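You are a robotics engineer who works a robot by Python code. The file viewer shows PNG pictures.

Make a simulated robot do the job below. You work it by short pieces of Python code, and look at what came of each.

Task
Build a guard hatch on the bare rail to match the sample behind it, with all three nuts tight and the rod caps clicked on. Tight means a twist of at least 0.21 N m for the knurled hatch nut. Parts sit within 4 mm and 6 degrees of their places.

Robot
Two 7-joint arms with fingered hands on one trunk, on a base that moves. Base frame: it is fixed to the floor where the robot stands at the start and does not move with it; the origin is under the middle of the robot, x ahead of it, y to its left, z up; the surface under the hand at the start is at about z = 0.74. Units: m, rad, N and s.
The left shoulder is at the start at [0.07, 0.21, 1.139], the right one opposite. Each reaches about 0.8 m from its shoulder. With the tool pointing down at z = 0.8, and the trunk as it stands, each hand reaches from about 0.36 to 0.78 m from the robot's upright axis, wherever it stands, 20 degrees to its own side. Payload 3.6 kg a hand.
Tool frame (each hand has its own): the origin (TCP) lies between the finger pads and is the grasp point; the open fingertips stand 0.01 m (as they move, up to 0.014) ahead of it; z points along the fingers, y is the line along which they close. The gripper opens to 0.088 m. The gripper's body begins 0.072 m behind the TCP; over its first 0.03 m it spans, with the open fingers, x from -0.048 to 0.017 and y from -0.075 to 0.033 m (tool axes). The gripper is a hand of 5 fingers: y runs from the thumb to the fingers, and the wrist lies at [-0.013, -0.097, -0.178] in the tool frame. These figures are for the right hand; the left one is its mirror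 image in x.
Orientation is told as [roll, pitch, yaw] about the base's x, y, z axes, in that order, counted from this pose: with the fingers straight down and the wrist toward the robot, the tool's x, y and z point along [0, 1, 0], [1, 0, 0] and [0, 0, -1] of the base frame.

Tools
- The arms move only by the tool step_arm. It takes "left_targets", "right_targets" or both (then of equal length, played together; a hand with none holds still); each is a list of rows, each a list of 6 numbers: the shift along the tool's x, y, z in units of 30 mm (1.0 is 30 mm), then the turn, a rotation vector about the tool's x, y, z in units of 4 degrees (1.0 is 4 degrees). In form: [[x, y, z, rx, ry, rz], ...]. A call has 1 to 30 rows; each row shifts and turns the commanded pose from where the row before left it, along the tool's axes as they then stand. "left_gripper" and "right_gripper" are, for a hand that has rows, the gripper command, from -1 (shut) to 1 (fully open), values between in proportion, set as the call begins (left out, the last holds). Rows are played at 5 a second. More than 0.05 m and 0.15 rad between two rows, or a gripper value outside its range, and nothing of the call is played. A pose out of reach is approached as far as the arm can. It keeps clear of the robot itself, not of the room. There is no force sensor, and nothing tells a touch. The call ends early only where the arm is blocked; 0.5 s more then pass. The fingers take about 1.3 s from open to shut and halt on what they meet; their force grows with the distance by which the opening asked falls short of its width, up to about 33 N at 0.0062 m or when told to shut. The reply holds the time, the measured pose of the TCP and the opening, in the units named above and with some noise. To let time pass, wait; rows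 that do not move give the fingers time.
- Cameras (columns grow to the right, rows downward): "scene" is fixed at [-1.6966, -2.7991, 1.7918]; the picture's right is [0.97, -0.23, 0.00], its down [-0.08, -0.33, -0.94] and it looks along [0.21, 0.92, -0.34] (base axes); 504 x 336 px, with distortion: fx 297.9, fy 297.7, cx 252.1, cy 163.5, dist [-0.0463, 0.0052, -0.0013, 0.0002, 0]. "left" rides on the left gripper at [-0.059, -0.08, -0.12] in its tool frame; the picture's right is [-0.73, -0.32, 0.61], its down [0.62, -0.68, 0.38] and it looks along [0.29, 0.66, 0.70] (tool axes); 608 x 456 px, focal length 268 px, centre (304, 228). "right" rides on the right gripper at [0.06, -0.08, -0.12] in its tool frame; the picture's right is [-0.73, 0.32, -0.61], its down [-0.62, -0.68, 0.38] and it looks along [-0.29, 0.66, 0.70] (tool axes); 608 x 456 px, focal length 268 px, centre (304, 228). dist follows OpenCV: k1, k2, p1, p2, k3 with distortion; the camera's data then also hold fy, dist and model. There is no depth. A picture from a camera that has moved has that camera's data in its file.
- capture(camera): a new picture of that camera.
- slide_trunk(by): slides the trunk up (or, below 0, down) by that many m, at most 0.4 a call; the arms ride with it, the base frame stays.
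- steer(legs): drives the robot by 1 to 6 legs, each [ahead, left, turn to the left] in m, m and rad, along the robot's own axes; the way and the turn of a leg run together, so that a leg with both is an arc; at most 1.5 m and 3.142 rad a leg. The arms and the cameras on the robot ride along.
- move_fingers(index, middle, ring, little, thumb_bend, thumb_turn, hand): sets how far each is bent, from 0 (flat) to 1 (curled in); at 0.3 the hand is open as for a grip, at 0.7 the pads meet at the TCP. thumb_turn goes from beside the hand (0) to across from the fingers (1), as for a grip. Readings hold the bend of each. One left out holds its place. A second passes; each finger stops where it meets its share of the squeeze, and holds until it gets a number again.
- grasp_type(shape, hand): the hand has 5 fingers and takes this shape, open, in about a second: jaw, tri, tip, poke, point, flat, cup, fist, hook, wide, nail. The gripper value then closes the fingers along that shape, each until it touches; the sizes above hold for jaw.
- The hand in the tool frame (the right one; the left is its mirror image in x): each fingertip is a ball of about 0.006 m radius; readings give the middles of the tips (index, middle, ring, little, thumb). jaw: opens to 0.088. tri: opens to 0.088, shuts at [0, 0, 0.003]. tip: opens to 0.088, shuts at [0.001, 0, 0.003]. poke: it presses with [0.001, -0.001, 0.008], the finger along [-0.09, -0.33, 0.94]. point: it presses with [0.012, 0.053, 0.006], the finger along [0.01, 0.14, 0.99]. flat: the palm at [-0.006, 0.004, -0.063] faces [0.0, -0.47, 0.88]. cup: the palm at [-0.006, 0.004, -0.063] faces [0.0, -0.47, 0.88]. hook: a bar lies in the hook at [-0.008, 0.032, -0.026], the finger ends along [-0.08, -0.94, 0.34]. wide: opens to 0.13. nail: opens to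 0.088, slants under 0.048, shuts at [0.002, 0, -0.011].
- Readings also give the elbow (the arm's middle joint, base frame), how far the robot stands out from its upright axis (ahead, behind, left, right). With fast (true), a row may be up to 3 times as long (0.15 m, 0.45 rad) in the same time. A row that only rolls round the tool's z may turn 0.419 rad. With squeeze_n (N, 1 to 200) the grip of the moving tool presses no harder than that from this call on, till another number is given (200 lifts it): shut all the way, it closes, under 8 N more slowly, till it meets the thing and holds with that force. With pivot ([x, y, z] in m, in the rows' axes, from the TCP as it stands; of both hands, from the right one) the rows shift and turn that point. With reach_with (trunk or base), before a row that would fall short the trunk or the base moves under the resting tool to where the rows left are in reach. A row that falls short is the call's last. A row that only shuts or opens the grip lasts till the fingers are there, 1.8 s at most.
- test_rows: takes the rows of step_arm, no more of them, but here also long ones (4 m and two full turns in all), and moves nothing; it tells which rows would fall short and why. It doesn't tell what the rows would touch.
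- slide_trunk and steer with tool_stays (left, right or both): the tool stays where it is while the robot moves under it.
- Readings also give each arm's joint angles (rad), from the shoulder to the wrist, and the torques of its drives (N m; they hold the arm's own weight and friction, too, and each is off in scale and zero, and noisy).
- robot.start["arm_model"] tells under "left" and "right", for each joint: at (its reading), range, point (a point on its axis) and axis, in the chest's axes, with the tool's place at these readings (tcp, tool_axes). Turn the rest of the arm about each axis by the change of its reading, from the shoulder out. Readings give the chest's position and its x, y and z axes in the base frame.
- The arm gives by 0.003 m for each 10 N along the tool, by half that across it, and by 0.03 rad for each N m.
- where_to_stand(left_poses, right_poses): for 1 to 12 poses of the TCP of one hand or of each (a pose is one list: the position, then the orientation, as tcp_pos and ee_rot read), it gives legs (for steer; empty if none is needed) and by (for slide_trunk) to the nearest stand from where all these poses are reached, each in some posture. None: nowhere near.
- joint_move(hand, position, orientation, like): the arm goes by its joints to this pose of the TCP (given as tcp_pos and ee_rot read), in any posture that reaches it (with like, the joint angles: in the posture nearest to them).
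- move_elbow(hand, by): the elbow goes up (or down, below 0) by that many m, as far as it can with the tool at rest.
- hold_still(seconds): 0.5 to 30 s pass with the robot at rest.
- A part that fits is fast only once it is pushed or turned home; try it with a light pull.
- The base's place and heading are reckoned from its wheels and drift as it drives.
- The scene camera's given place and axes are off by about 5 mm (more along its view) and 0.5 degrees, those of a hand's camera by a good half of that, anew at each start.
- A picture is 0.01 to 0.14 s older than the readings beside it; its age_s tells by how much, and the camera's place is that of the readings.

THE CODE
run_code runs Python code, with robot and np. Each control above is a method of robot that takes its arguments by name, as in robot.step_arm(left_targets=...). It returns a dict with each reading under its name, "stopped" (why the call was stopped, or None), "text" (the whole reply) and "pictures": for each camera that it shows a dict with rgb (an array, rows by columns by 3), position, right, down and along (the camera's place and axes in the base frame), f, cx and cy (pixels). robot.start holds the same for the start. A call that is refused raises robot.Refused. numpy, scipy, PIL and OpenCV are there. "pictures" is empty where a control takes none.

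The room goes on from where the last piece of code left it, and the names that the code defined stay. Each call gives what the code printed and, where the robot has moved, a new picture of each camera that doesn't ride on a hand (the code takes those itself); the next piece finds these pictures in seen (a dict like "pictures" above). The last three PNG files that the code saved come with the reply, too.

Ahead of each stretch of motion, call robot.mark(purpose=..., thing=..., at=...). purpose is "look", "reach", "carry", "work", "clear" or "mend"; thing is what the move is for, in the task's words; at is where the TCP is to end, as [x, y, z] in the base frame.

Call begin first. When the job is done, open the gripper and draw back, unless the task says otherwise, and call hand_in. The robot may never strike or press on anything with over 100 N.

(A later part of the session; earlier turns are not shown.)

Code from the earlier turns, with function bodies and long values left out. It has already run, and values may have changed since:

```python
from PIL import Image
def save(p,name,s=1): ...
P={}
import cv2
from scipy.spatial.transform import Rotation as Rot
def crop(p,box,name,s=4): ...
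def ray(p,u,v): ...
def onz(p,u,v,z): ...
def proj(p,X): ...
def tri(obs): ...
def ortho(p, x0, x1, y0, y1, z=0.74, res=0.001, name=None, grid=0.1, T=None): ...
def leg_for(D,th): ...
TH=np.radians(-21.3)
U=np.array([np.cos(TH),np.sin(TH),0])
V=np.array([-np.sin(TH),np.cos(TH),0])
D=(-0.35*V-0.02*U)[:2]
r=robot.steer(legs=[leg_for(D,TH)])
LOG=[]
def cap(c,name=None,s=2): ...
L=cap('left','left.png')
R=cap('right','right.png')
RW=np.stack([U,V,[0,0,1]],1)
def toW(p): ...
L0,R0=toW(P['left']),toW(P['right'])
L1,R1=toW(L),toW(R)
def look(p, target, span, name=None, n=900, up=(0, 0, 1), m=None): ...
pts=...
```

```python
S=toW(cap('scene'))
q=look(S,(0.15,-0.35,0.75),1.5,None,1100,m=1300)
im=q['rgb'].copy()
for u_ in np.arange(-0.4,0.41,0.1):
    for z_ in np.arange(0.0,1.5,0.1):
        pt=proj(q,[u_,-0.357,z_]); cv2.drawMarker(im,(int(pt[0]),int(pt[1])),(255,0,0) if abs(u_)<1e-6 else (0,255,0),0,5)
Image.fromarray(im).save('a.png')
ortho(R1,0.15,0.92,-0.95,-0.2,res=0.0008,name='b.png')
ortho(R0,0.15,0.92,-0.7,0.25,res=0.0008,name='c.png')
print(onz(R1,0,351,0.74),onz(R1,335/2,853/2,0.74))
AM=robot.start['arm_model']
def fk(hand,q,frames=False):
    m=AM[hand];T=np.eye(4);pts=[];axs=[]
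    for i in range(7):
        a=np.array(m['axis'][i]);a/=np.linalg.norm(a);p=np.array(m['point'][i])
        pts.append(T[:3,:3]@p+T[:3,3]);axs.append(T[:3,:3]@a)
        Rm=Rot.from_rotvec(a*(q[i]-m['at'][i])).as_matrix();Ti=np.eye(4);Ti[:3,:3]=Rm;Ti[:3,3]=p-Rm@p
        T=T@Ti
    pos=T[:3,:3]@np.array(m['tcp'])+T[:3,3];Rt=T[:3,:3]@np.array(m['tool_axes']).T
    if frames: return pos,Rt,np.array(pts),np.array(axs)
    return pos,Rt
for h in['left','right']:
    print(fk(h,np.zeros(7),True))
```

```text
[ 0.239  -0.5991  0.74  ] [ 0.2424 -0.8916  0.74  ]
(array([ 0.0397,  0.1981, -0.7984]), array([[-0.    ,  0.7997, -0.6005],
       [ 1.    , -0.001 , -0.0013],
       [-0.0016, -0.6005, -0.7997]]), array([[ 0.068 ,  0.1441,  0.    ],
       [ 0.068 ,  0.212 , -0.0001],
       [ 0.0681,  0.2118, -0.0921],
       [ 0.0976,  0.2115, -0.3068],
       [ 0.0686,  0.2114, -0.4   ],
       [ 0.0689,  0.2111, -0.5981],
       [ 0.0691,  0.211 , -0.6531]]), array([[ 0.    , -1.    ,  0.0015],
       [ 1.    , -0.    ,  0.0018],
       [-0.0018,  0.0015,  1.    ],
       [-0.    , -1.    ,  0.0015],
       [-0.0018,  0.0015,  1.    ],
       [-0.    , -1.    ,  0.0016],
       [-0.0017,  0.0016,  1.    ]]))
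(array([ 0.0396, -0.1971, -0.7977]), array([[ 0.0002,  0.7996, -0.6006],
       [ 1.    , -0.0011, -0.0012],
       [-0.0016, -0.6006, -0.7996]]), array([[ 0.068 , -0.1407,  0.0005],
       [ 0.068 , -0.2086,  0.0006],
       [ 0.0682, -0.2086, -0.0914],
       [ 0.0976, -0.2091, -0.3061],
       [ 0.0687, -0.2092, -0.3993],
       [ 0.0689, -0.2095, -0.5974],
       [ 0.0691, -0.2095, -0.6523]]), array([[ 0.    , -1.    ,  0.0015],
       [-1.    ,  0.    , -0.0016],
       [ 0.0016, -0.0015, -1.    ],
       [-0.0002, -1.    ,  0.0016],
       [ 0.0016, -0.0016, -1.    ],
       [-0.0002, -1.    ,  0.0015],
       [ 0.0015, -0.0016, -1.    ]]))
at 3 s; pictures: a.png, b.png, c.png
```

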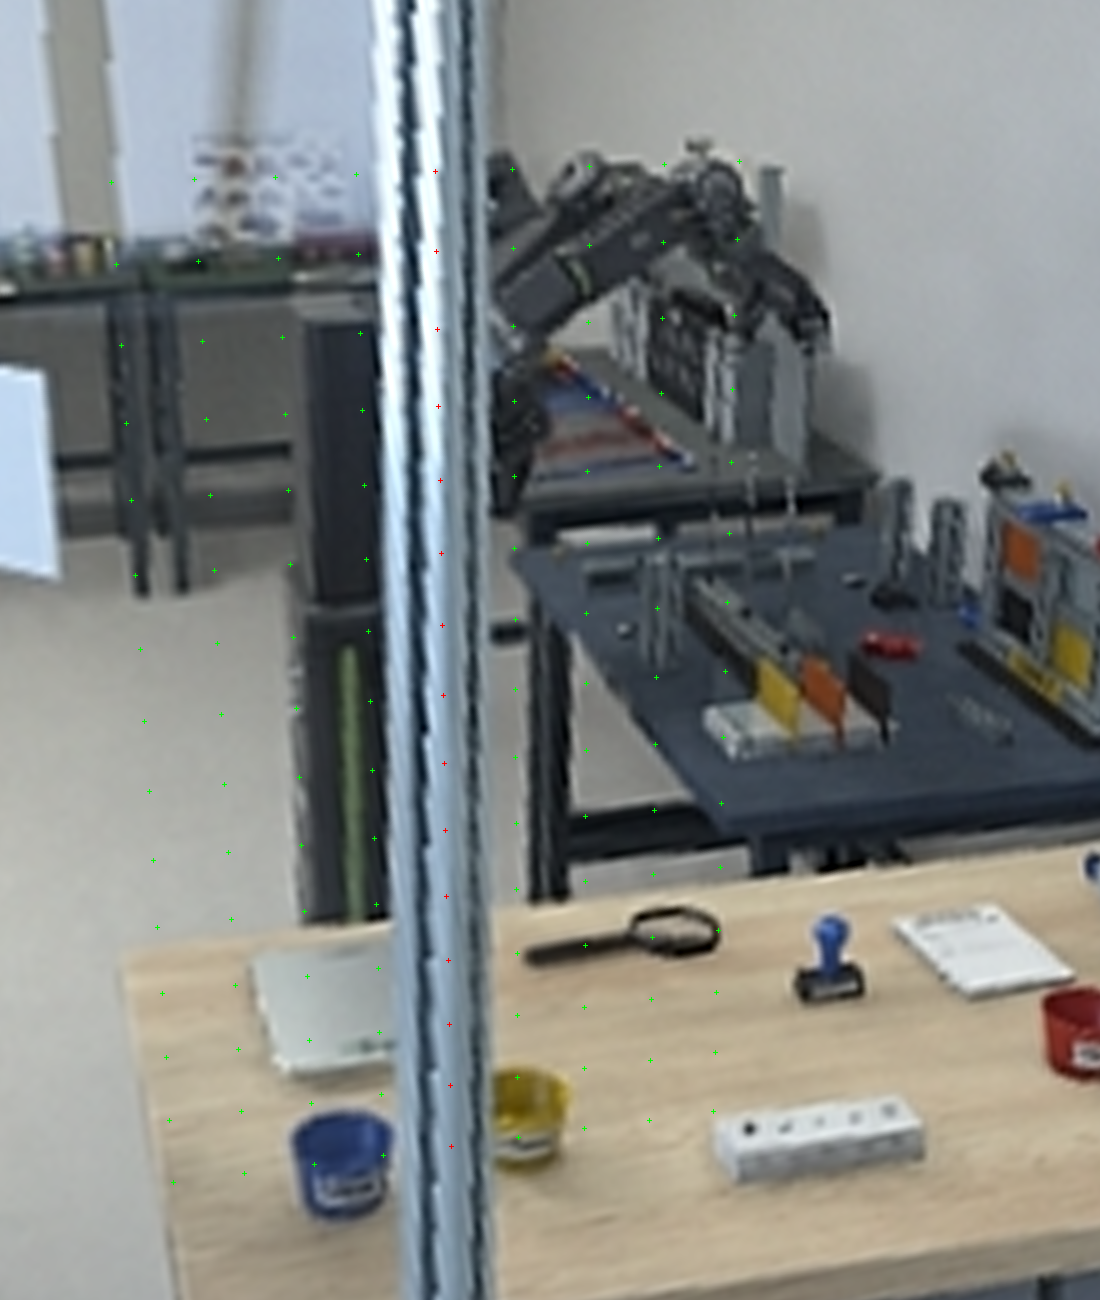

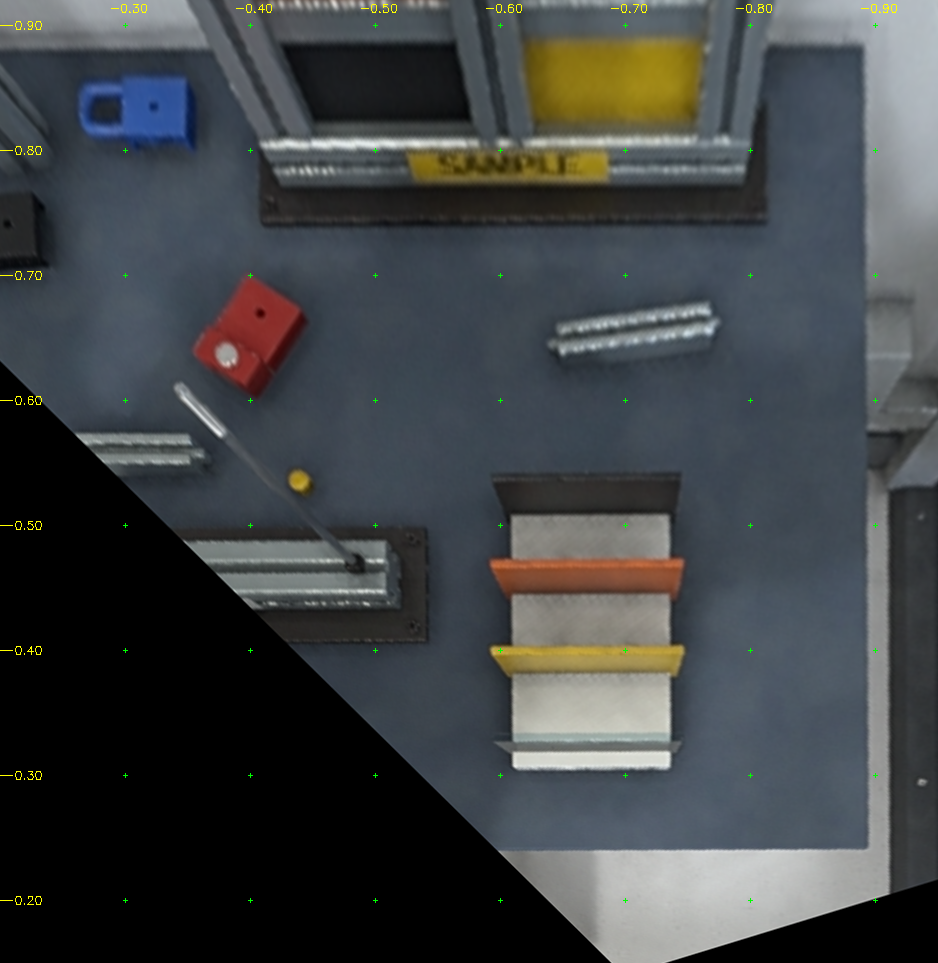

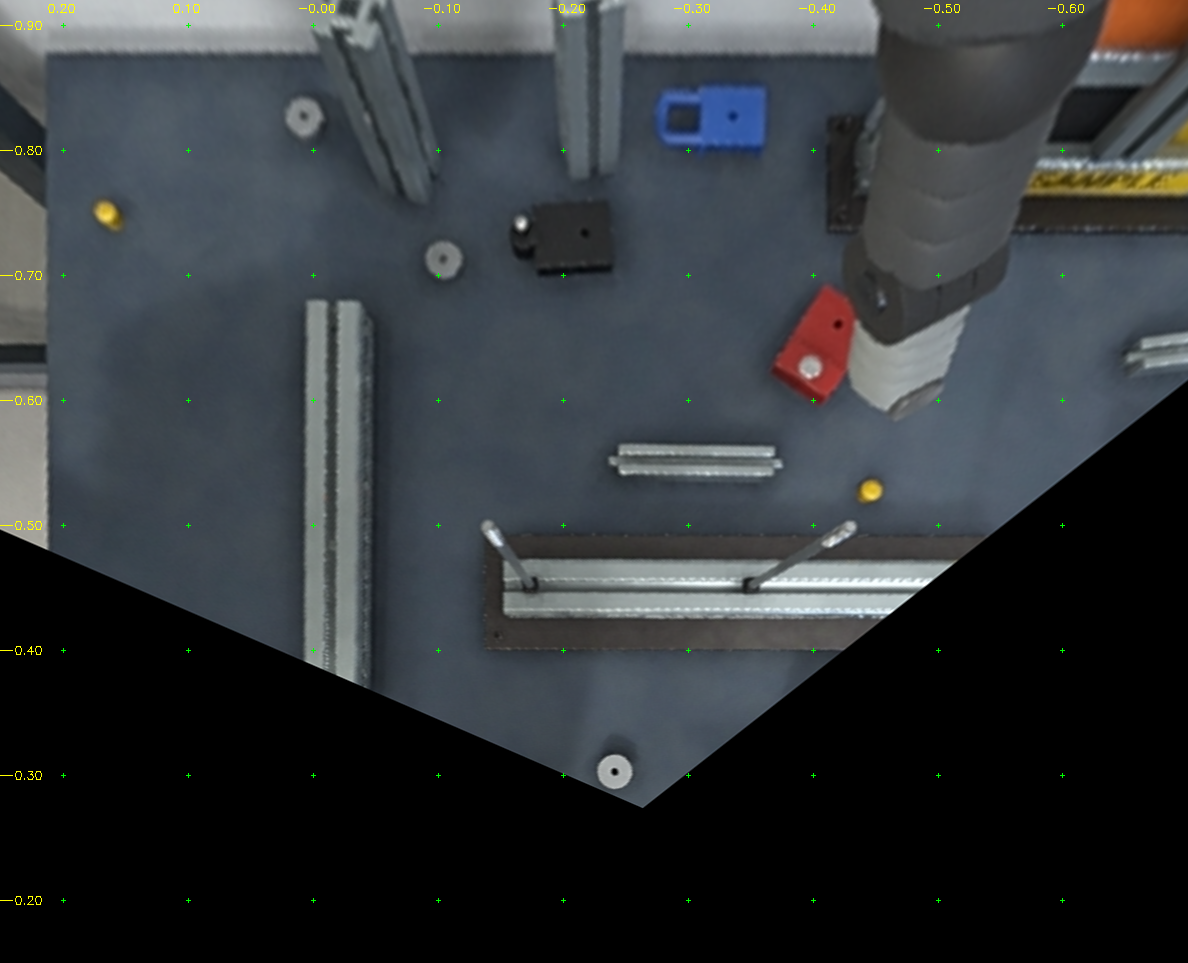

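```python
R0m=np.array([[0,1,0],[1,0,0],[0,0,-1.]])
def rpy2R(e): return Rot.from_euler('xyz',e).as_matrix()@R0m
def R2rpy(Rm): return Rot.from_matrix(Rm@R0m.T).as_euler('xyz')
for c in ['left','right']:
    ps=[robot.capture(camera=c) for i in range(12)]
    pos=np.array([r[c+'_tcp_pos'] for r in ps]);rot=np.array([r[c+'_ee_rot'] for r in ps])
    cp=np.array([r['pictures'][c]['position'] for r in ps]);ca=np.array([r['pictures'][c]['along'] for r in ps])
    print(c,pos.mean(0),pos.std(0)*1e3,rot.mean(0),rot.std(0)*1e3,cp.std(0)*1e3,ca.std(0)*1e3,ps[-1]['time_s'])
    print(np.array([r[c+'_joint angles'] for r in ps]).std(0),np.array([r[c+'_joint torques'] for r in ps]).std(0))
    print(np.array([r['robot x, y, heading'] for r in ps]).std(0),np.array([r['chest position'] for r in ps]).std(0))
    mp=[];ma=[]
    for r in ps:
        Rt=rpy2R(r[c+'_ee_rot']);p=r['pictures'][c]
        mp.append(Rt.T@(p['position']-np.array(r[c+'_tcp_pos'])));ma.append(Rt.T@np.stack([p['right'],p['down'],p['along']],1))
    print(np.mean(mp,0),np.std(mp,0)*1e3);print(np.mean(ma,0));print(np.std(ma,0)*1e3)
    ims=np.array([r['pictures'][c]['rgb'] for r in ps]).astype(float);print('img noise',ims.std(0).mean())
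    r=ps[-1];pp,RR=fk(c,r[c+'_joint angles']);CA=np.array(r['chest axes']).T
    print('fk',CA@pp+r['chest position'],R2rpy(CA@RR))
print(robot.capture(camera='left')['text'])
```

```text
Traceback (most recent call last):
  File "code7", line 7, in <module>
    pos=np.array([r[c+'_tcp_pos'] for r in ps]);rot=np.array([r[c+'_ee_rot'] for r in ps])
                  ~^^^^^^^^^^^^^^
KeyError: 'left_tcp_pos'
at 3 s; pictures: none, as the robot has not moved
```

```python
r_=robot.capture(camera='left');print(r_.keys());print(r_['text'])
for c in ['left','right']:
    ps=[robot.capture(camera=c)['pictures'][c] for i in range(10)]
    cp=np.array([p['position'] for p in ps]);ca=np.array([p['along'] for p in ps])
    print(c,cp,ca.std(0)*1e3)
    ims=np.array([p['rgb'] for p in ps]).astype(float);print('img noise',ims.std(0).mean())
print([m for m in dir(robot) if not m.startswith('_')])
for c in ['left','right']:
    rs=robot.start;Rt=rpy2R(rs[c+'_ee_rot']);p=P[c]
    print(Rt.T@(p['position']-np.array(rs[c+'_tcp_pos'])));print(Rt.T@np.stack([p['right'],p['down'],p['along']],1))
print(robot.test_rows(left_targets=[[0,0,0,0,0,0]]))
```

```text
dict_keys(['stopped', 'text', 'taken', 'pictures'])
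taken
left [[ 0.1835 -0.5581  1.2794]
 [ 0.1835 -0.5581  1.2794]
 [ 0.1835 -0.5581  1.2794]
 [ 0.1835 -0.5581  1.2794]
 [ 0.1835 -0.5581  1.2794]
 [ 0.1835 -0.5581  1.2794]
 [ 0.1835 -0.5581  1.2794]
 [ 0.1835 -0.5581  1.2794]
 [ 0.1835 -0.5581  1.2794]
 [ 0.1835 -0.5581  1.2794]] [0. 0. 0.]
img noise 4.551706999800845
right [[-0.0212 -0.7444  1.3829]
 [-0.0212 -0.7444  1.3829]
 [-0.0212 -0.7444  1.3829]
 [-0.0212 -0.7444  1.3829]
 [-0.0212 -0.7444  1.3829]
 [-0.0212 -0.7444  1.3829]
 [-0.0212 -0.7444  1.3829]
 [-0.0212 -0.7444  1.3829]
 [-0.0212 -0.7444  1.3829]
 [-0.0212 -0.7444  1.3829]] [0. 0. 0.]
img noise 6.548670703681292
['Refused', 'start']
[-0.058  -0.0805 -0.1204]
[[-0.7273  0.6233  0.2872]
 [-0.3232 -0.6802  0.6579]
 [ 0.6054  0.3857  0.6963]]
[ 0.059  -0.0796 -0.12  ]
[[-0.7281 -0.6208 -0.2909]
 [ 0.3198 -0.6829  0.6569]
 [-0.6063  0.3852  0.6957]]
{'stopped': None, 'text': 'every row is in reach\nleft fingertips at the last pose, as now bent (base frame): [[0.32, -0.555, 1.158], [0.326, -0.542, 1.157], [0.331, -0.529, 1.16], [0.334, -0.516, 1.176], [0.229, -0.515, 1.159]]', 'every row is in reach': '', 'left fingertips at the last pose, as now bent (base frame)': [[0.32, -0.555, 1.158], [0.326, -0.542, 1.157], [0.331, -0.529, 1.16], [0.334, -0.516, 1.176], [0.229, -0.515, 1.159]], 'pictures': {}}
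at 3 s; pictures: scene
```

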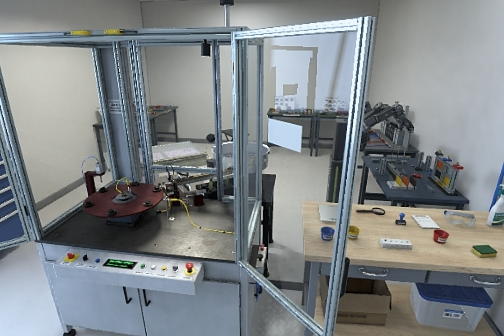

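```python
RD=dict(robot.start)
RD1={'left_tcp_pos':[0.2787,-0.5328,1.1595],'left_ee_rot':[0.001,0.004,-0.371],'right_tcp_pos':[0.0308,-0.8275,1.2613],'right_ee_rot':[0.001,0.003,-0.371],
'left_joint angles':[2.302,0.241,-1.742,1.721,1.632,-1.41,1.468],'right_joint angles':[0.595,2.14,0.042,1.845,2.119,-1.41,0.255],'chest position':[-0.1465,-0.3242,1.1384],'chest axes':[[0.9323,-0.3617,-0.0021],[0.3617,0.9323,-0.0005],[0.0021,-0.0002,1.0]]}
for rs,PP in[(RD,P),(RD1,{'left':L,'right':R})]:
  for c in ['left','right']:
    Rt=rpy2R(rs[c+'_ee_rot']);p=PP[c]
    print(c,Rt.T@(p['position']-np.array(rs[c+'_tcp_pos'])),(Rt.T@np.stack([p['right'],p['down'],p['along']],1)).T.ravel())
    pp,RR=fk(c,rs[c+'_joint angles']);CA=np.array(rs['chest axes']).T
    print('   fk-read',CA@pp+rs['chest position']-np.array(rs[c+'_tcp_pos']),R2rpy(CA@RR))
def cap(c,name=None,s=2,n=6):
    ps=[robot.capture(camera=c)['pictures'][c] for i in range(n)]
    p=dict(ps[-1]); p['rgb']=np.clip(np.mean([q['rgb'] for q in ps],0)+0.5,0,255).astype(np.uint8)
    p=toW(p);p['cam']=c;LOG.append(p);p['id']=len(LOG)-1
    if name: save(p,name,s)
    return p
LOG.clear()
for p,c in[(L0,'left'),(R0,'right')]: p['cam']=c;p['id']=len(LOG);LOG.append(p)
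L1=cap('left',n=12);R1=cap('right',n=12)
a=look(L1,(0.447,-0.34,0.9),0.42,'a.png',1100,m=900)
b=look(R1,(0.4,-0.6,0.8),0.42,'b.png',1100,m=900)
c=look(L0,(0.78,-0.08,0.85),0.2,'c.png',800,m=800)
```

```text
left [-0.058  -0.0805 -0.1204] [-0.7273 -0.3232  0.6054  0.6233 -0.6802  0.3857  0.2872  0.6579  0.6963]
   fk-read [-0.      0.0021  0.0019] [-0.0024 -0.0021  0.0007]
right [ 0.059  -0.0796 -0.12  ] [-0.7281  0.3198 -0.6063 -0.6208 -0.6829  0.3852 -0.2909  0.6569  0.6957]
   fk-read [-0.0011  0.0014  0.0008] [ 0.0004  0.0004 -0.0009]
left [-0.058  -0.08   -0.1196] [-0.7263 -0.3217  0.6075  0.6231 -0.6812  0.3844  0.2901  0.6577  0.6952]
   fk-read [-0.0021  0.0033  0.0001] [-0.0019  0.0011 -0.3697]
right [ 0.0587 -0.079  -0.1213] [-0.7253  0.3235 -0.6075 -0.6243 -0.6811  0.3826 -0.29    0.6567  0.696 ]
   fk-read [-0.0029  0.0023  0.0013] [-0.0024  0.001  -0.3691]
at 3 s; pictures: a.png, b.png, c.png
```

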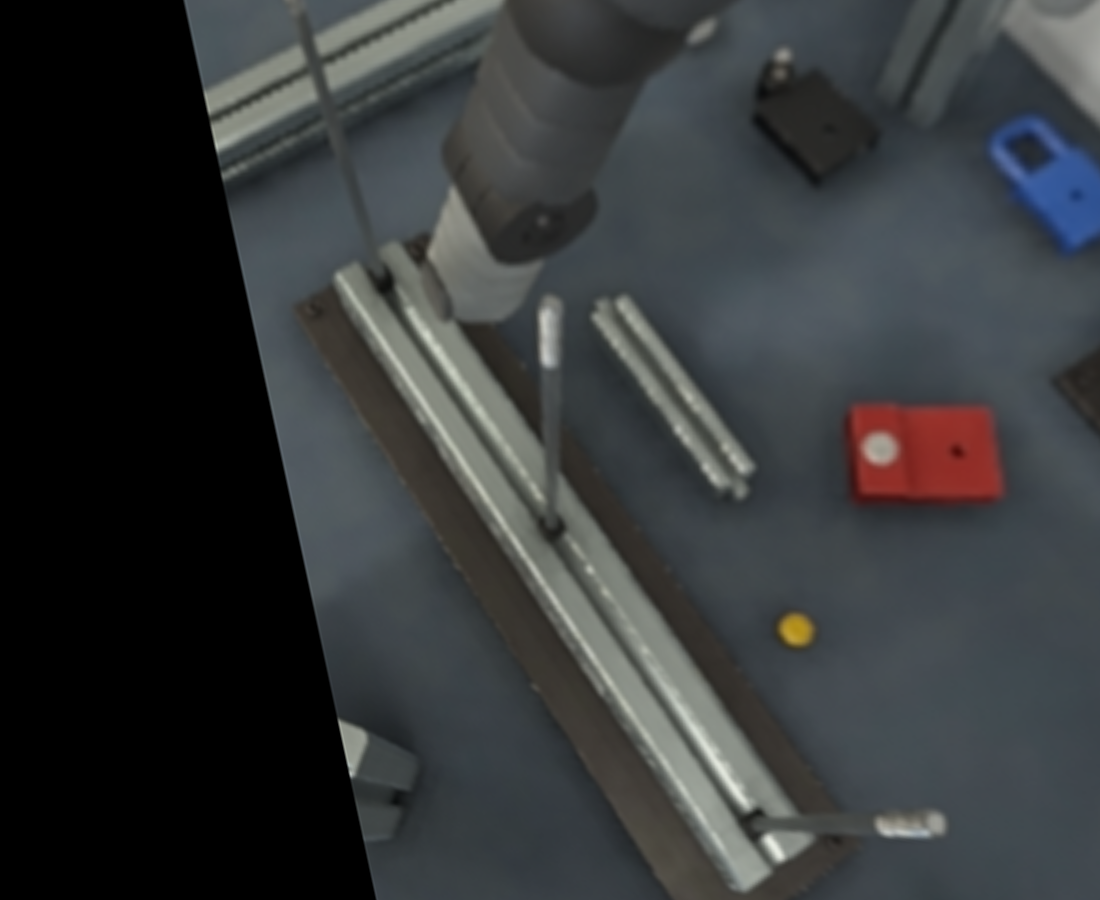

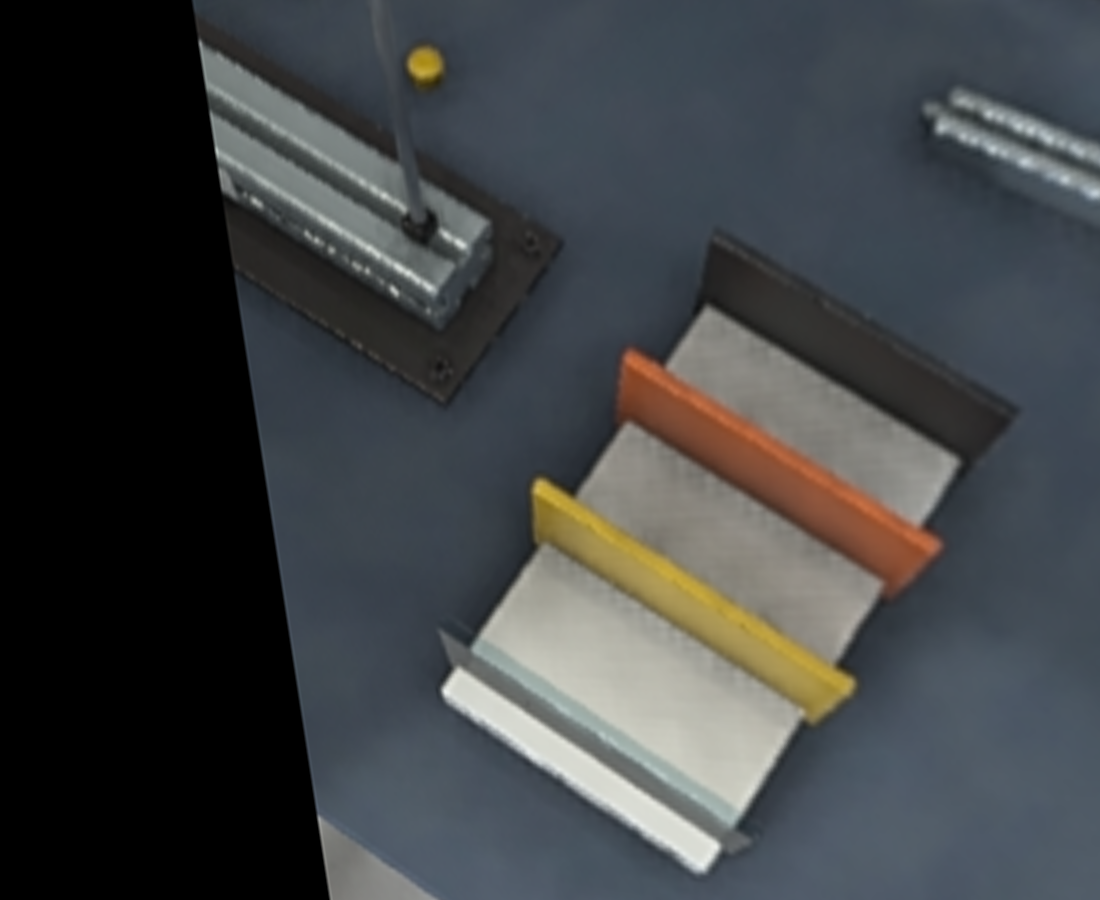

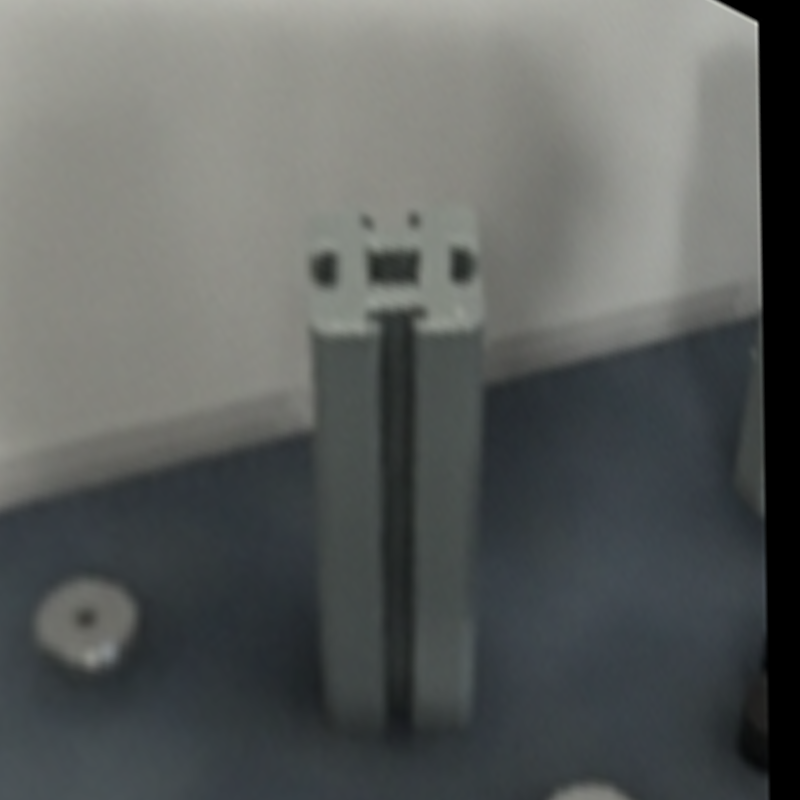

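```python
from scipy.optimize import least_squares
def Rz(d): return Rot.from_euler('z',d,degrees=True).as_matrix()
def ori(hand,yaw=0,roll=0,pitch=0):
    # W orientation. yaw: heading of the thumb->finger line from +u; roll: about that line, fingers swing inward (toward the other hand); pitch: fingers swing ahead
    s=1 if hand=='right' else -1
    return Rz(yaw)@Rot.from_euler('y',-pitch,degrees=True).as_matrix()@Rot.from_euler('x',s*roll,degrees=True).as_matrix()@R0m
LIM={h:np.array(AM[h]['range']) for h in AM}
def ik(hand,pos,Rm,q0,w=0.02,it=60):
    q=np.array(q0,float);lo,hi=LIM[hand].T;mid=(lo+hi)/2;half=(hi-lo)/2
    for i in range(it):
        p,Rt,pts,axs=fk(hand,q,True)
        e=np.r_[pos-p,0.2*Rot.from_matrix(Rm@Rt.T).as_rotvec()]
        J=np.vstack([np.cross(axs,p-pts).T,0.2*axs.T])
        Jp=J.T@np.linalg.inv(J@J.T+1e-5*np.eye(6))
        x=(q-mid)/half
        dq=Jp@e+(np.eye(7)-Jp@J)@(-w*10*x**5)
        n=np.abs(dq).max()
        if n>0.4: dq*=0.4/n
        q=np.clip(q+dq,lo,hi)
        if n<2e-3: break
    p,Rt,pts,axs=fk(hand,q,True)
    err=np.linalg.norm(np.r_[pos-p,0.2*Rot.from_matrix(Rm@Rt.T).as_rotvec()])
    return q,err,np.minimum(q-lo,hi-q).min(),pts
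SEEDS=[[0.3,0.4,0,1.5,0,0,0],[0.3,0.8,0,1.7,1.5,-0.8,0],[0.5,1.2,-0.5,1.7,1.8,-1,0.5],[0.3,0.6,-0.3,1.5,-1.2,0.8,0],[0.6,0.5,0,1.3,-1.5,0.5,1.5],[0.6,0.5,0,1.3,1.5,-0.5,-1.5]]
def best(hand,posW,Rm,chest,allsol=False):
    out=[]
    for s in SEEDS:
        q,err,mg,pts=ik(hand,np.array(posW)-chest,Rm,s)
        if err<0.002: out.append((round(mg,2),q.round(2),(pts[3]+chest).round(2)))
    out.sort(key=lambda t:-t[0])
    return out if allsol else (out[0] if out else None)
print(ori('right',0,90),ori('left',0,90))
import time;t=time.time()
for ru,cz in[(-0.02,1.139),(0.06,1.139),(0.06,1.25)]:
    ch=np.array([ru,-0.357,cz]);print('---',ch)
    for roll in(45,65,90):
        print('R C',roll,best('right',[0.305,-0.39,0.87],ori('right',42,roll),ch))
        print('R rod hi',roll,best('right',[0.447,-0.502,1.17],ori('right',0,roll),ch))
        print('R rod lo',roll,best('right',[0.447,-0.502,0.915],ori('right',0,roll),ch))
        print('L B',roll,best('left',[0.795,-0.22,0.87],ori('left',90,roll),ch),'|',best('left',[0.795,-0.22,0.87],ori('left',0,roll),ch))
print(time.time()-t)
```

```text
[[ 0.  1.  0.]
 [ 0.  0.  1.]
 [ 1.  0. -0.]] [[ 0.  1.  0.]
 [ 0.  0. -1.]
 [-1.  0. -0.]]
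--- [-0.02  -0.357  1.139]
R C 45 (np.float64(0.28), array([ 0.5 ,  0.93, -0.92,  2.23,  1.44, -0.82,  0.43]), array([ 0.16, -0.8 ,  0.97]))
R rod hi 45 (np.float64(0.39), array([ 1.67,  1.2 , -1.16,  2.12,  1.66, -1.03,  1.28]), array([ 0.18, -0.84,  1.16]))
R rod lo 45 (np.float64(0.33), array([ 0.31,  1.01, -0.47,  2.18,  1.06, -0.82,  1.06]), array([ 0.13, -0.82,  0.98]))
L B 45 None | None
R C 65 (np.float64(0.47), array([ 0.25,  0.8 , -0.67,  2.05,  1.82, -0.91,  0.15]), array([ 0.13, -0.77,  0.93]))
R rod hi 65 (np.float64(0.35), array([ 0.96,  1.19, -0.52,  2.16,  1.65, -0.86,  1.3 ]), array([ 0.17, -0.84,  1.09]))
R rod lo 65 (np.float64(0.45), array([ 0.04,  0.79, -0.17,  2.06,  1.41, -0.72,  0.69]), array([ 0.09, -0.78,  0.92]))
L B 65 None | None
R C 90 (np.float64(0.65), array([ 0.94,  0.92, -1.72,  1.81,  0.05,  0.75,  2.35]), array([ 0.21, -0.79,  1.01]))
R rod hi 90 (np.float64(0.31), array([ 0.43,  0.85, -0.03,  2.2 ,  1.6 , -0.77,  1.3 ]), array([ 0.16, -0.8 ,  0.97]))
R rod lo 90 (np.float64(0.64), array([ 0.52,  1.16, -1.1 ,  1.88,  0.5 ,  0.42,  2.07]), array([ 0.13, -0.84,  1.02]))
L B 90 None | None
--- [ 0.06  -0.357  1.139]
R C 45 (np.float64(0.03), array([ 0.23,  1.01, -0.84,  2.49,  1.2 , -0.79,  0.58]), array([ 0.19, -0.81,  0.97]))
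R rod hi 45 (np.float64(0.13), array([ 1.57,  1.36, -0.94,  2.38,  1.71, -1.07,  1.41]), array([ 0.21, -0.86,  1.16]))
R rod lo 45 (np.float64(0.06), array([-0.12,  1.1 , -0.17,  2.45,  0.94, -0.78,  1.16]), array([ 0.14, -0.84,  0.99]))
L B 45 (np.float64(0.14), array([ 1.48, -0.  , -2.12,  0.73, -2.23,  1.27, -0.22]), array([ 0.43, -0.17,  1.1 ])) | (np.float64(0.48), array([ 1.09,  0.22, -0.49,  0.52,  1.31, -0.88,  0.  ]), array([ 0.41, -0.09,  1.02]))
R C 65 (np.float64(0.22), array([-0.01,  0.91, -0.61,  2.3 ,  1.71, -0.8 ,  0.18]), array([ 0.15, -0.8 ,  0.94]))
R rod hi 65 (np.float64(0.08), array([ 0.47,  1.38,  0.01,  2.43,  1.72, -0.79,  1.41]), array([ 0.18, -0.87,  1.1 ]))
R rod lo 65 (np.float64(0.2), array([-0.33,  0.78,  0.06,  2.32,  1.38, -0.71,  0.69]), array([ 0.09, -0.78,  0.93]))
L B 65 (np.float64(0.19), array([ 0.76, -0.21, -0.29,  0.86, -1.1 , -1.11,  2.6 ]), array([ 0.35, -0.22,  0.94])) | None
R C 90 (np.float64(0.47), array([ 0.72,  1.04, -1.63,  2.05, -0.07,  0.62,  2.29]), array([ 0.24, -0.82,  1.  ]))
R rod hi 90 (np.float64(0.04), array([ 0.11,  0.92,  0.28,  2.48,  1.61, -0.75,  1.42]), array([ 0.18, -0.81,  0.96]))
R rod lo 90 (np.float64(0.4), array([-0.36,  0.45,  0.14,  2.12,  1.86, -0.82,  0.27]), array([ 0.06, -0.7 ,  0.87]))
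L B 90 (np.float64(0.16), array([ 0.76, -0.24, -0.24,  0.57,  1.44,  1.  ,  0.24]), array([ 0.35, -0.22,  0.94])) | None
--- [ 0.06  -0.357  1.25 ]
R C 45 (np.float64(0.33), array([ 0.03,  0.88, -0.85,  2.18,  1.23, -0.68,  0.19]), array([ 0.15, -0.79,  1.04]))
R rod hi 45 None
R rod lo 45 (np.float64(0.3), array([-0.29,  0.77, -0.18,  2.21,  0.9 , -0.72,  0.72]), array([ 0.09, -0.77,  1.03]))
L B 45 None | None
R C 65 (np.float64(0.56), array([-0.03,  0.8 , -0.76,  1.95,  1.84, -0.77, -0.24]), array([ 0.14, -0.77,  1.02]))
R rod hi 65 (np.float64(0.02), array([-0.1 ,  1.14,  0.21,  2.5 ,  1.46, -0.75,  1.22]), array([ 0.14, -0.85,  1.13]))
R rod lo 65 (np.float64(0.49), array([-0.33,  0.78, -0.19,  2.03,  1.64, -0.49,  0.2 ]), array([ 0.08, -0.78,  1.03]))
L B 65 None | None
R C 90 (np.float64(0.58), array([ 0.45,  0.83, -1.48,  1.63, -0.19,  0.83,  2.22]), array([ 0.23, -0.77,  1.05]))
R rod hi 90 (np.float64(0.1), array([-0.22,  0.73,  0.23,  2.42,  1.7 , -0.68,  0.92]), array([ 0.11, -0.78,  1.03]))
R rod lo 90 (np.float64(0.76), array([-0.02,  0.99, -0.78,  1.75,  0.22,  0.58,  2.01]), array([ 0.15, -0.81,  1.07]))
L B 90 None | None
10.723896026611328
at 3 s; pictures: none, as the robot has not moved
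```

```python
from scipy.spatial.transform import Slerp
from scipy.ndimage import gaussian_filter1d
def orth(M):
    u_,s_,v_=np.linalg.svd(M);return u_@v_
MS={'left':[],'right':[]}
def camR(p): return orth(np.stack([p['right'],p['down'],p['along']],1))
def addmount(rs,c,p):
    Rt=RW.T@rpy2R(rs[c+'_ee_rot']);t=RW.T@np.array(rs[c+'_tcp_pos'])
    MS[c].append((Rt.T@(p['position']-t),Rt.T@camR(p)))
for c,p0,p1 in[('left',L0,L1),('right',R0,R1)]:
    addmount(RD,c,p0);addmount(RD1,c,p1)
def mount(c): return np.mean([m[0] for m in MS[c]],0),orth(np.mean([m[1] for m in MS[c]],0))
def tool_of(p):
    t,M=mount(p['cam']);Rt=camR(p)@M.T;return p['position']-Rt@t,Rt
def quick(c):
    p=toW(robot.capture(camera=c)['pictures'][c]);p['cam']=c;return p
def pose(c): return tool_of(quick(c))
def camat(c,pos,Rt):
    t,M=mount(c);C=Rt@M
    return dict(position=np.array(pos)+Rt@t,right=C[:,0],down=C[:,1],along=C[:,2],f=267.8,cx=304.,cy=228.,cam=c)
def toB(x): return [round(float(a),4) for a in RW@np.array(x,float)]
def mkpath(start,wps,v=0.04,w=0.12,n=None,smooth=0.025,ease=True):
    Ps=np.array([start[0]]+[x[0] for x in wps],float);Rs=Rot.from_matrix(np.array([start[1]]+[x[1] for x in wps]))
    vs=[x[2] if len(x)>2 else v for x in wps]
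    T=[0]
    for i in range(len(wps)):
        T.append(T[-1]+max(np.linalg.norm(Ps[i+1]-Ps[i])/vs[i],(Rs[i+1]*Rs[i].inv()).magnitude()/w,1e-3))
    T=np.array(T);N=n or max(1,int(np.ceil(T[-1]+(1.5 if ease and T[-1]>2 else 0))))
    s=np.linspace(0,1,N+1)
    if ease and N>3:
        a=min(0.45,1.5/N);vm=1/(1-a)
        s=np.where(s<a,vm*s*s/(2*a),np.where(s>1-a,1-vm*(1-s)**2/(2*a),vm*(s-a/2)))
    tt=np.linspace(0,T[-1],400);D=np.stack([np.interp(tt,T,Ps[:,k]) for k in range(3)],1)
    if smooth and len(wps)>1:
        sg=min(smooth/v,T[-1]/6)/T[-1]*400;ext=np.vstack([2*D[0]-D[:0:-1],D,2*D[-1]-D[-2::-1]])
        D=gaussian_filter1d(ext,sg,axis=0)[399:799]
    t=np.clip(s*T[-1],0,T[-1]);PP=np.stack([np.interp(t,tt,D[:,k]) for k in range(3)],1);PP[0]=Ps[0];PP[-1]=Ps[-1]
    RR=Slerp(T,Rs)(t).as_matrix()
    return list(zip(PP,RR))
def rows_of(path):
    out=[]
    for (p0,A),(p1,B) in zip(path[:-1],path[1:]):
        out.append([float(x) for x in np.r_[A.T@(p1-p0)/0.03,Rot.from_matrix(A.T@B).as_rotvec()/np.radians(4)]])
    return out
CMD={};ST={'r':RD1}
def plan(left=None,right=None,base='meas',**kw):
    H={h:w for h,w in(('left',left),('right',right)) if w is not None}
    st={h:(pose(h) if base=='meas' or h not in CMD else CMD[h]) for h in H}
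    n=kw.pop('n',None) or max(len(mkpath(st[h],H[h],**kw))-1 for h in H)
    return {h:mkpath(st[h],H[h],n=n,**kw) for h in H}
def test(left=None,right=None,**kw):
    pl=plan(left,right,**kw);n=len(list(pl.values())[0])-1
    print(n,'rows;',robot.test_rows(**{h+'_targets':rows_of(p)[:30] for h,p in pl.items()})['text'])
    return pl
def rep(r,hands=('left','right')):
    ST['r']=r
    for h in('left','right'):
        p=quick(h);addmount(r,h,p)
        if h in hands:
            pos,Rt=tool_of(p);e=''
            if h in CMD: e=' err mm %s deg %s'%(np.round((pos-CMD[h][0])*1e3,1),np.round(np.degrees(Rot.from_matrix(Rt@CMD[h][1].T).as_rotvec()),2))
            print(h,pos,e,'w',r[h+'_width'],'q',np.round(r[h+'_joint angles'],2),'tq',np.round(r[h+'_joint torques'],1))
    print('t',r['time_s'],'stopped',r['stopped'],'chest',RW.T@np.array(r['chest position']))
def play(pl,extra={},quiet=False):
    rows={h:rows_of(p) for h,p in pl.items()};n=len(list(rows.values())[0])
    for i in range(0,n,30):
        r=robot.step_arm(**{h+'_targets':x[i:i+30] for h,x in rows.items()},**extra)
        if r['stopped']: print(r['text']);break
    for h,p in pl.items(): CMD[h]=p[-1]
    if quiet: ST['r']=r
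    else: rep(r,tuple(pl))
    return r
def go(left=None,right=None,lg=None,rg=None,sq=None,quiet=False,**kw):
    ex={}
    if lg is not None: ex['left_gripper']=lg
    if rg is not None: ex['right_gripper']=rg
    if sq is not None: ex['squeeze_n']=sq
    return play(plan(left,right,**kw),ex,quiet)
HP=np.array([(615,430),(640,400),(680,377),(745,350),(775,333),(810,328),(860,338),(940,370),(1000,385),(1100,412),(1190,450),(1216,440),(1216,912),(1020,912),(1012,822),(930,765),(870,700),(832,615),(700,685),(660,700),(600,740),(590,755),(560,755),(520,782),(485,772),(490,725),(520,700),(540,665),(600,635),(635,595),(650,550),(700,495),(680,490),(645,470),(640,448)])/2
def vis(c,pos,Rt,pts):
    p=camat(c,pos,Rt);o={}
    for k,X in pts.items():
        u_,v_=proj(p,X);d=(np.array(X)-p['position'])@p['along']
        uu=u_ if c=='right' else 608-u_
        s='out' if d<0 or not(0<u_<608 and 0<v_<456) else('hand' if cv2.pointPolygonTest(HP.astype(np.float32),(float(uu),float(v_)),False)>0 else 'ok')
        o[k]='%s(%d,%d)'%(s,u_,v_)
    print(c,o)
PT=dict(Ctop=(0.305,-0.39,0.9),Cbot=(0.305,-0.39,0.74),r1=(0.447,-0.179,1.02),r2=(0.447,-0.341,1.02),r3=(0.447,-0.502,1.02),r3b=(0.447,-0.502,0.79),nut=(0.3,-0.24,0.75),cap3=(0.28,0.12,0.75),A=(0.78,-0.08,0.9),B=(0.795,-0.22,0.9))
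vis('right',(0.33,-0.56,1.10),ori('right',20,50),PT)
vis('left',(0.42,-0.12,1.15),ori('left',0,50),PT)
vis('left',(0.42,-0.12,1.15),ori('left',-20,50),PT)
pl=test(left=[((0.42,-0.12,1.15),ori('left',-15,50))],right=[((0.33,-0.56,1.10),ori('right',20,50))])
```

```text
right {'Ctop': 'ok(218,324)', 'Cbot': 'hand(252,367)', 'r1': 'ok(185,165)', 'r2': 'ok(243,188)', 'r3': 'hand(337,225)', 'r3b': 'hand(348,324)', 'nut': 'ok(201,322)', 'cap3': 'ok(122,259)', 'A': 'ok(283,138)', 'B': 'ok(325,144)'}
left {'Ctop': 'ok(503,432)', 'Cbot': 'ok(439,453)', 'r1': 'ok(332,321)', 'r2': 'ok(448,292)', 'r3': 'ok(530,271)', 'r3b': 'ok(447,341)', 'nut': 'out(365,498)', 'cap3': 'out(40,707)', 'A': 'hand(210,212)', 'B': 'hand(275,202)'}
left {'Ctop': 'ok(460,350)', 'Cbot': 'ok(414,385)', 'r1': 'ok(314,308)', 'r2': 'ok(400,251)', 'r3': 'ok(453,215)', 'r3b': 'ok(399,291)', 'nut': 'ok(369,447)', 'cap3': 'out(109,819)', 'A': 'hand(140,230)', 'B': 'hand(211,203)'}
10 rows; every row is in reach
left fingertips at the last pose, as now bent (base frame): [[0.381, -0.297, 1.154], [0.387, -0.291, 1.142], [0.393, -0.282, 1.133], [0.404, -0.264, 1.134], [0.304, -0.235, 1.15]]
right fingertips at the last pose, as now bent (base frame): [[0.15, -0.639, 1.103], [0.151, -0.647, 1.092], [0.15, -0.658, 1.083], [0.148, -0.679, 1.083], [0.051, -0.641, 1.1]]
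at 3 s; pictures: scene
```

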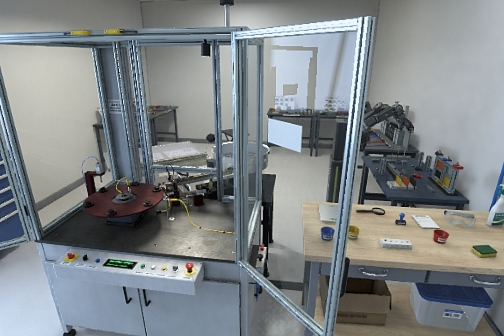

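```python
robot.mark(purpose='reach',thing='near post',at=toB((0.32,-0.53,1.10)))
go(left=[((0.42,-0.12,1.15),ori('left',-15,50))],right=[((0.32,-0.53,1.10),ori('right',18,50))])
L2=cap('left','left.png');R2=cap('right','right.png')
```

```text
left [ 0.4173 -0.1218  1.1514]  err mm [-2.7 -1.8  1.4] deg [ 0.03 -0.07  0.07] w 0.0877 q [ 2.02  1.46 -1.67  1.96  2.3  -0.98  0.49] tq [ 7.1 -3.3  4.7 -1.4  0.4  0.7 -0.1]
right [ 0.3176 -0.5307  1.1001]  err mm [-2.4 -0.7  0.1] deg [-0.18 -0.25  0.02] w 0.0878 q [ 0.8   1.79 -0.61  2.43  2.37 -0.67  0.45] tq [ 3.8  7.2  5.5 -1.6  0.2  0.3  0.2]
t 5.7 stopped None chest [-0.0202 -0.3566  1.1393]
at 6 s; pictures: scene, left.png, right.png
```

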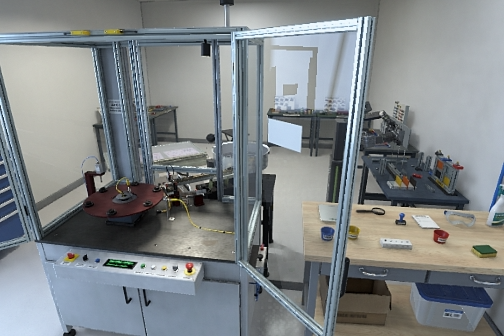

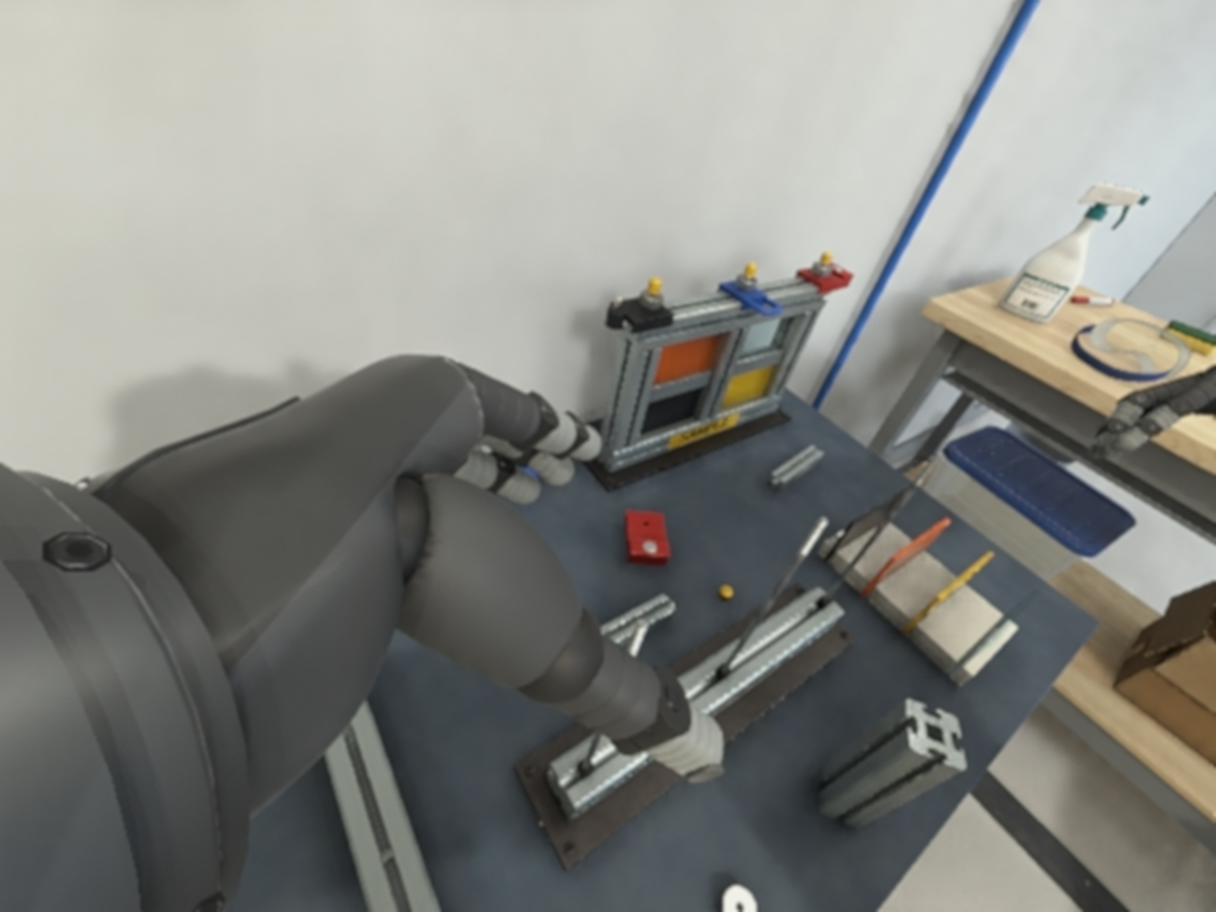

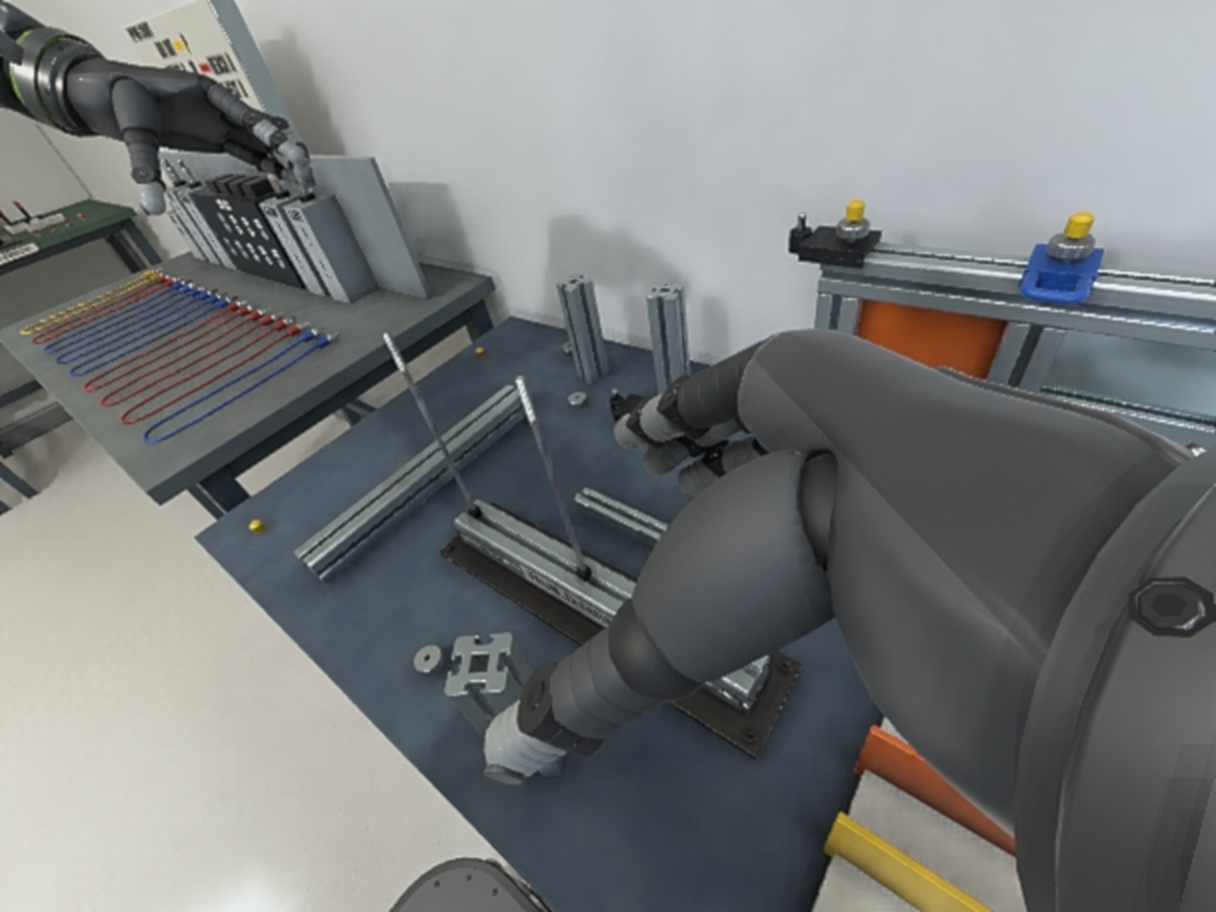

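```python
a=look(R2,(0.427,-0.33,0.77),0.25,'a.png',1100,m=500)
print(onz(R2,128,263,0.75),onz(R2,240,332,0.9),onz(L2,467,367,0.9),tri([(R2,240,332),(L2,467,367)]))
def mosaic(ims,name,cols=None):
    cols=cols or len(ims);h=max(i.shape[0] for i in ims);w=max(i.shape[1] for i in ims);rows=(len(ims)+cols-1)//cols
    M=np.zeros((rows*h,cols*w,3),np.uint8)
    for k,i in enumerate(ims): M[k//cols*h:k//cols*h+i.shape[0],k%cols*w:k%cols*w+i.shape[1]]=i
    Image.fromarray(M).save(name)
def top(p,c,span,z=None,res=None,grid=0.01):
    res=res or span/500;z=c[2] if z is None else z
    im=ortho(p,c[0]-span/2,c[0]+span/2,c[1]-span/2,c[1]+span/2,z=z,res=res,grid=grid)
    return im
X=tri([(R2,240,332),(L2,467,367)])[0]
mosaic([top(R2,X,0.08),top(L2,X,0.08)],'b.png')
```

```text
[0.2937 0.1181 0.75  ] [ 0.3084 -0.3949  0.9   ] [ 0.3081 -0.3879  0.9   ] (array([ 0.3083, -0.392 ,  0.8957]), [array([-0.5,  0.4]), array([-0.4, -0.5])])
at 6 s; pictures: a.png, b.png
```

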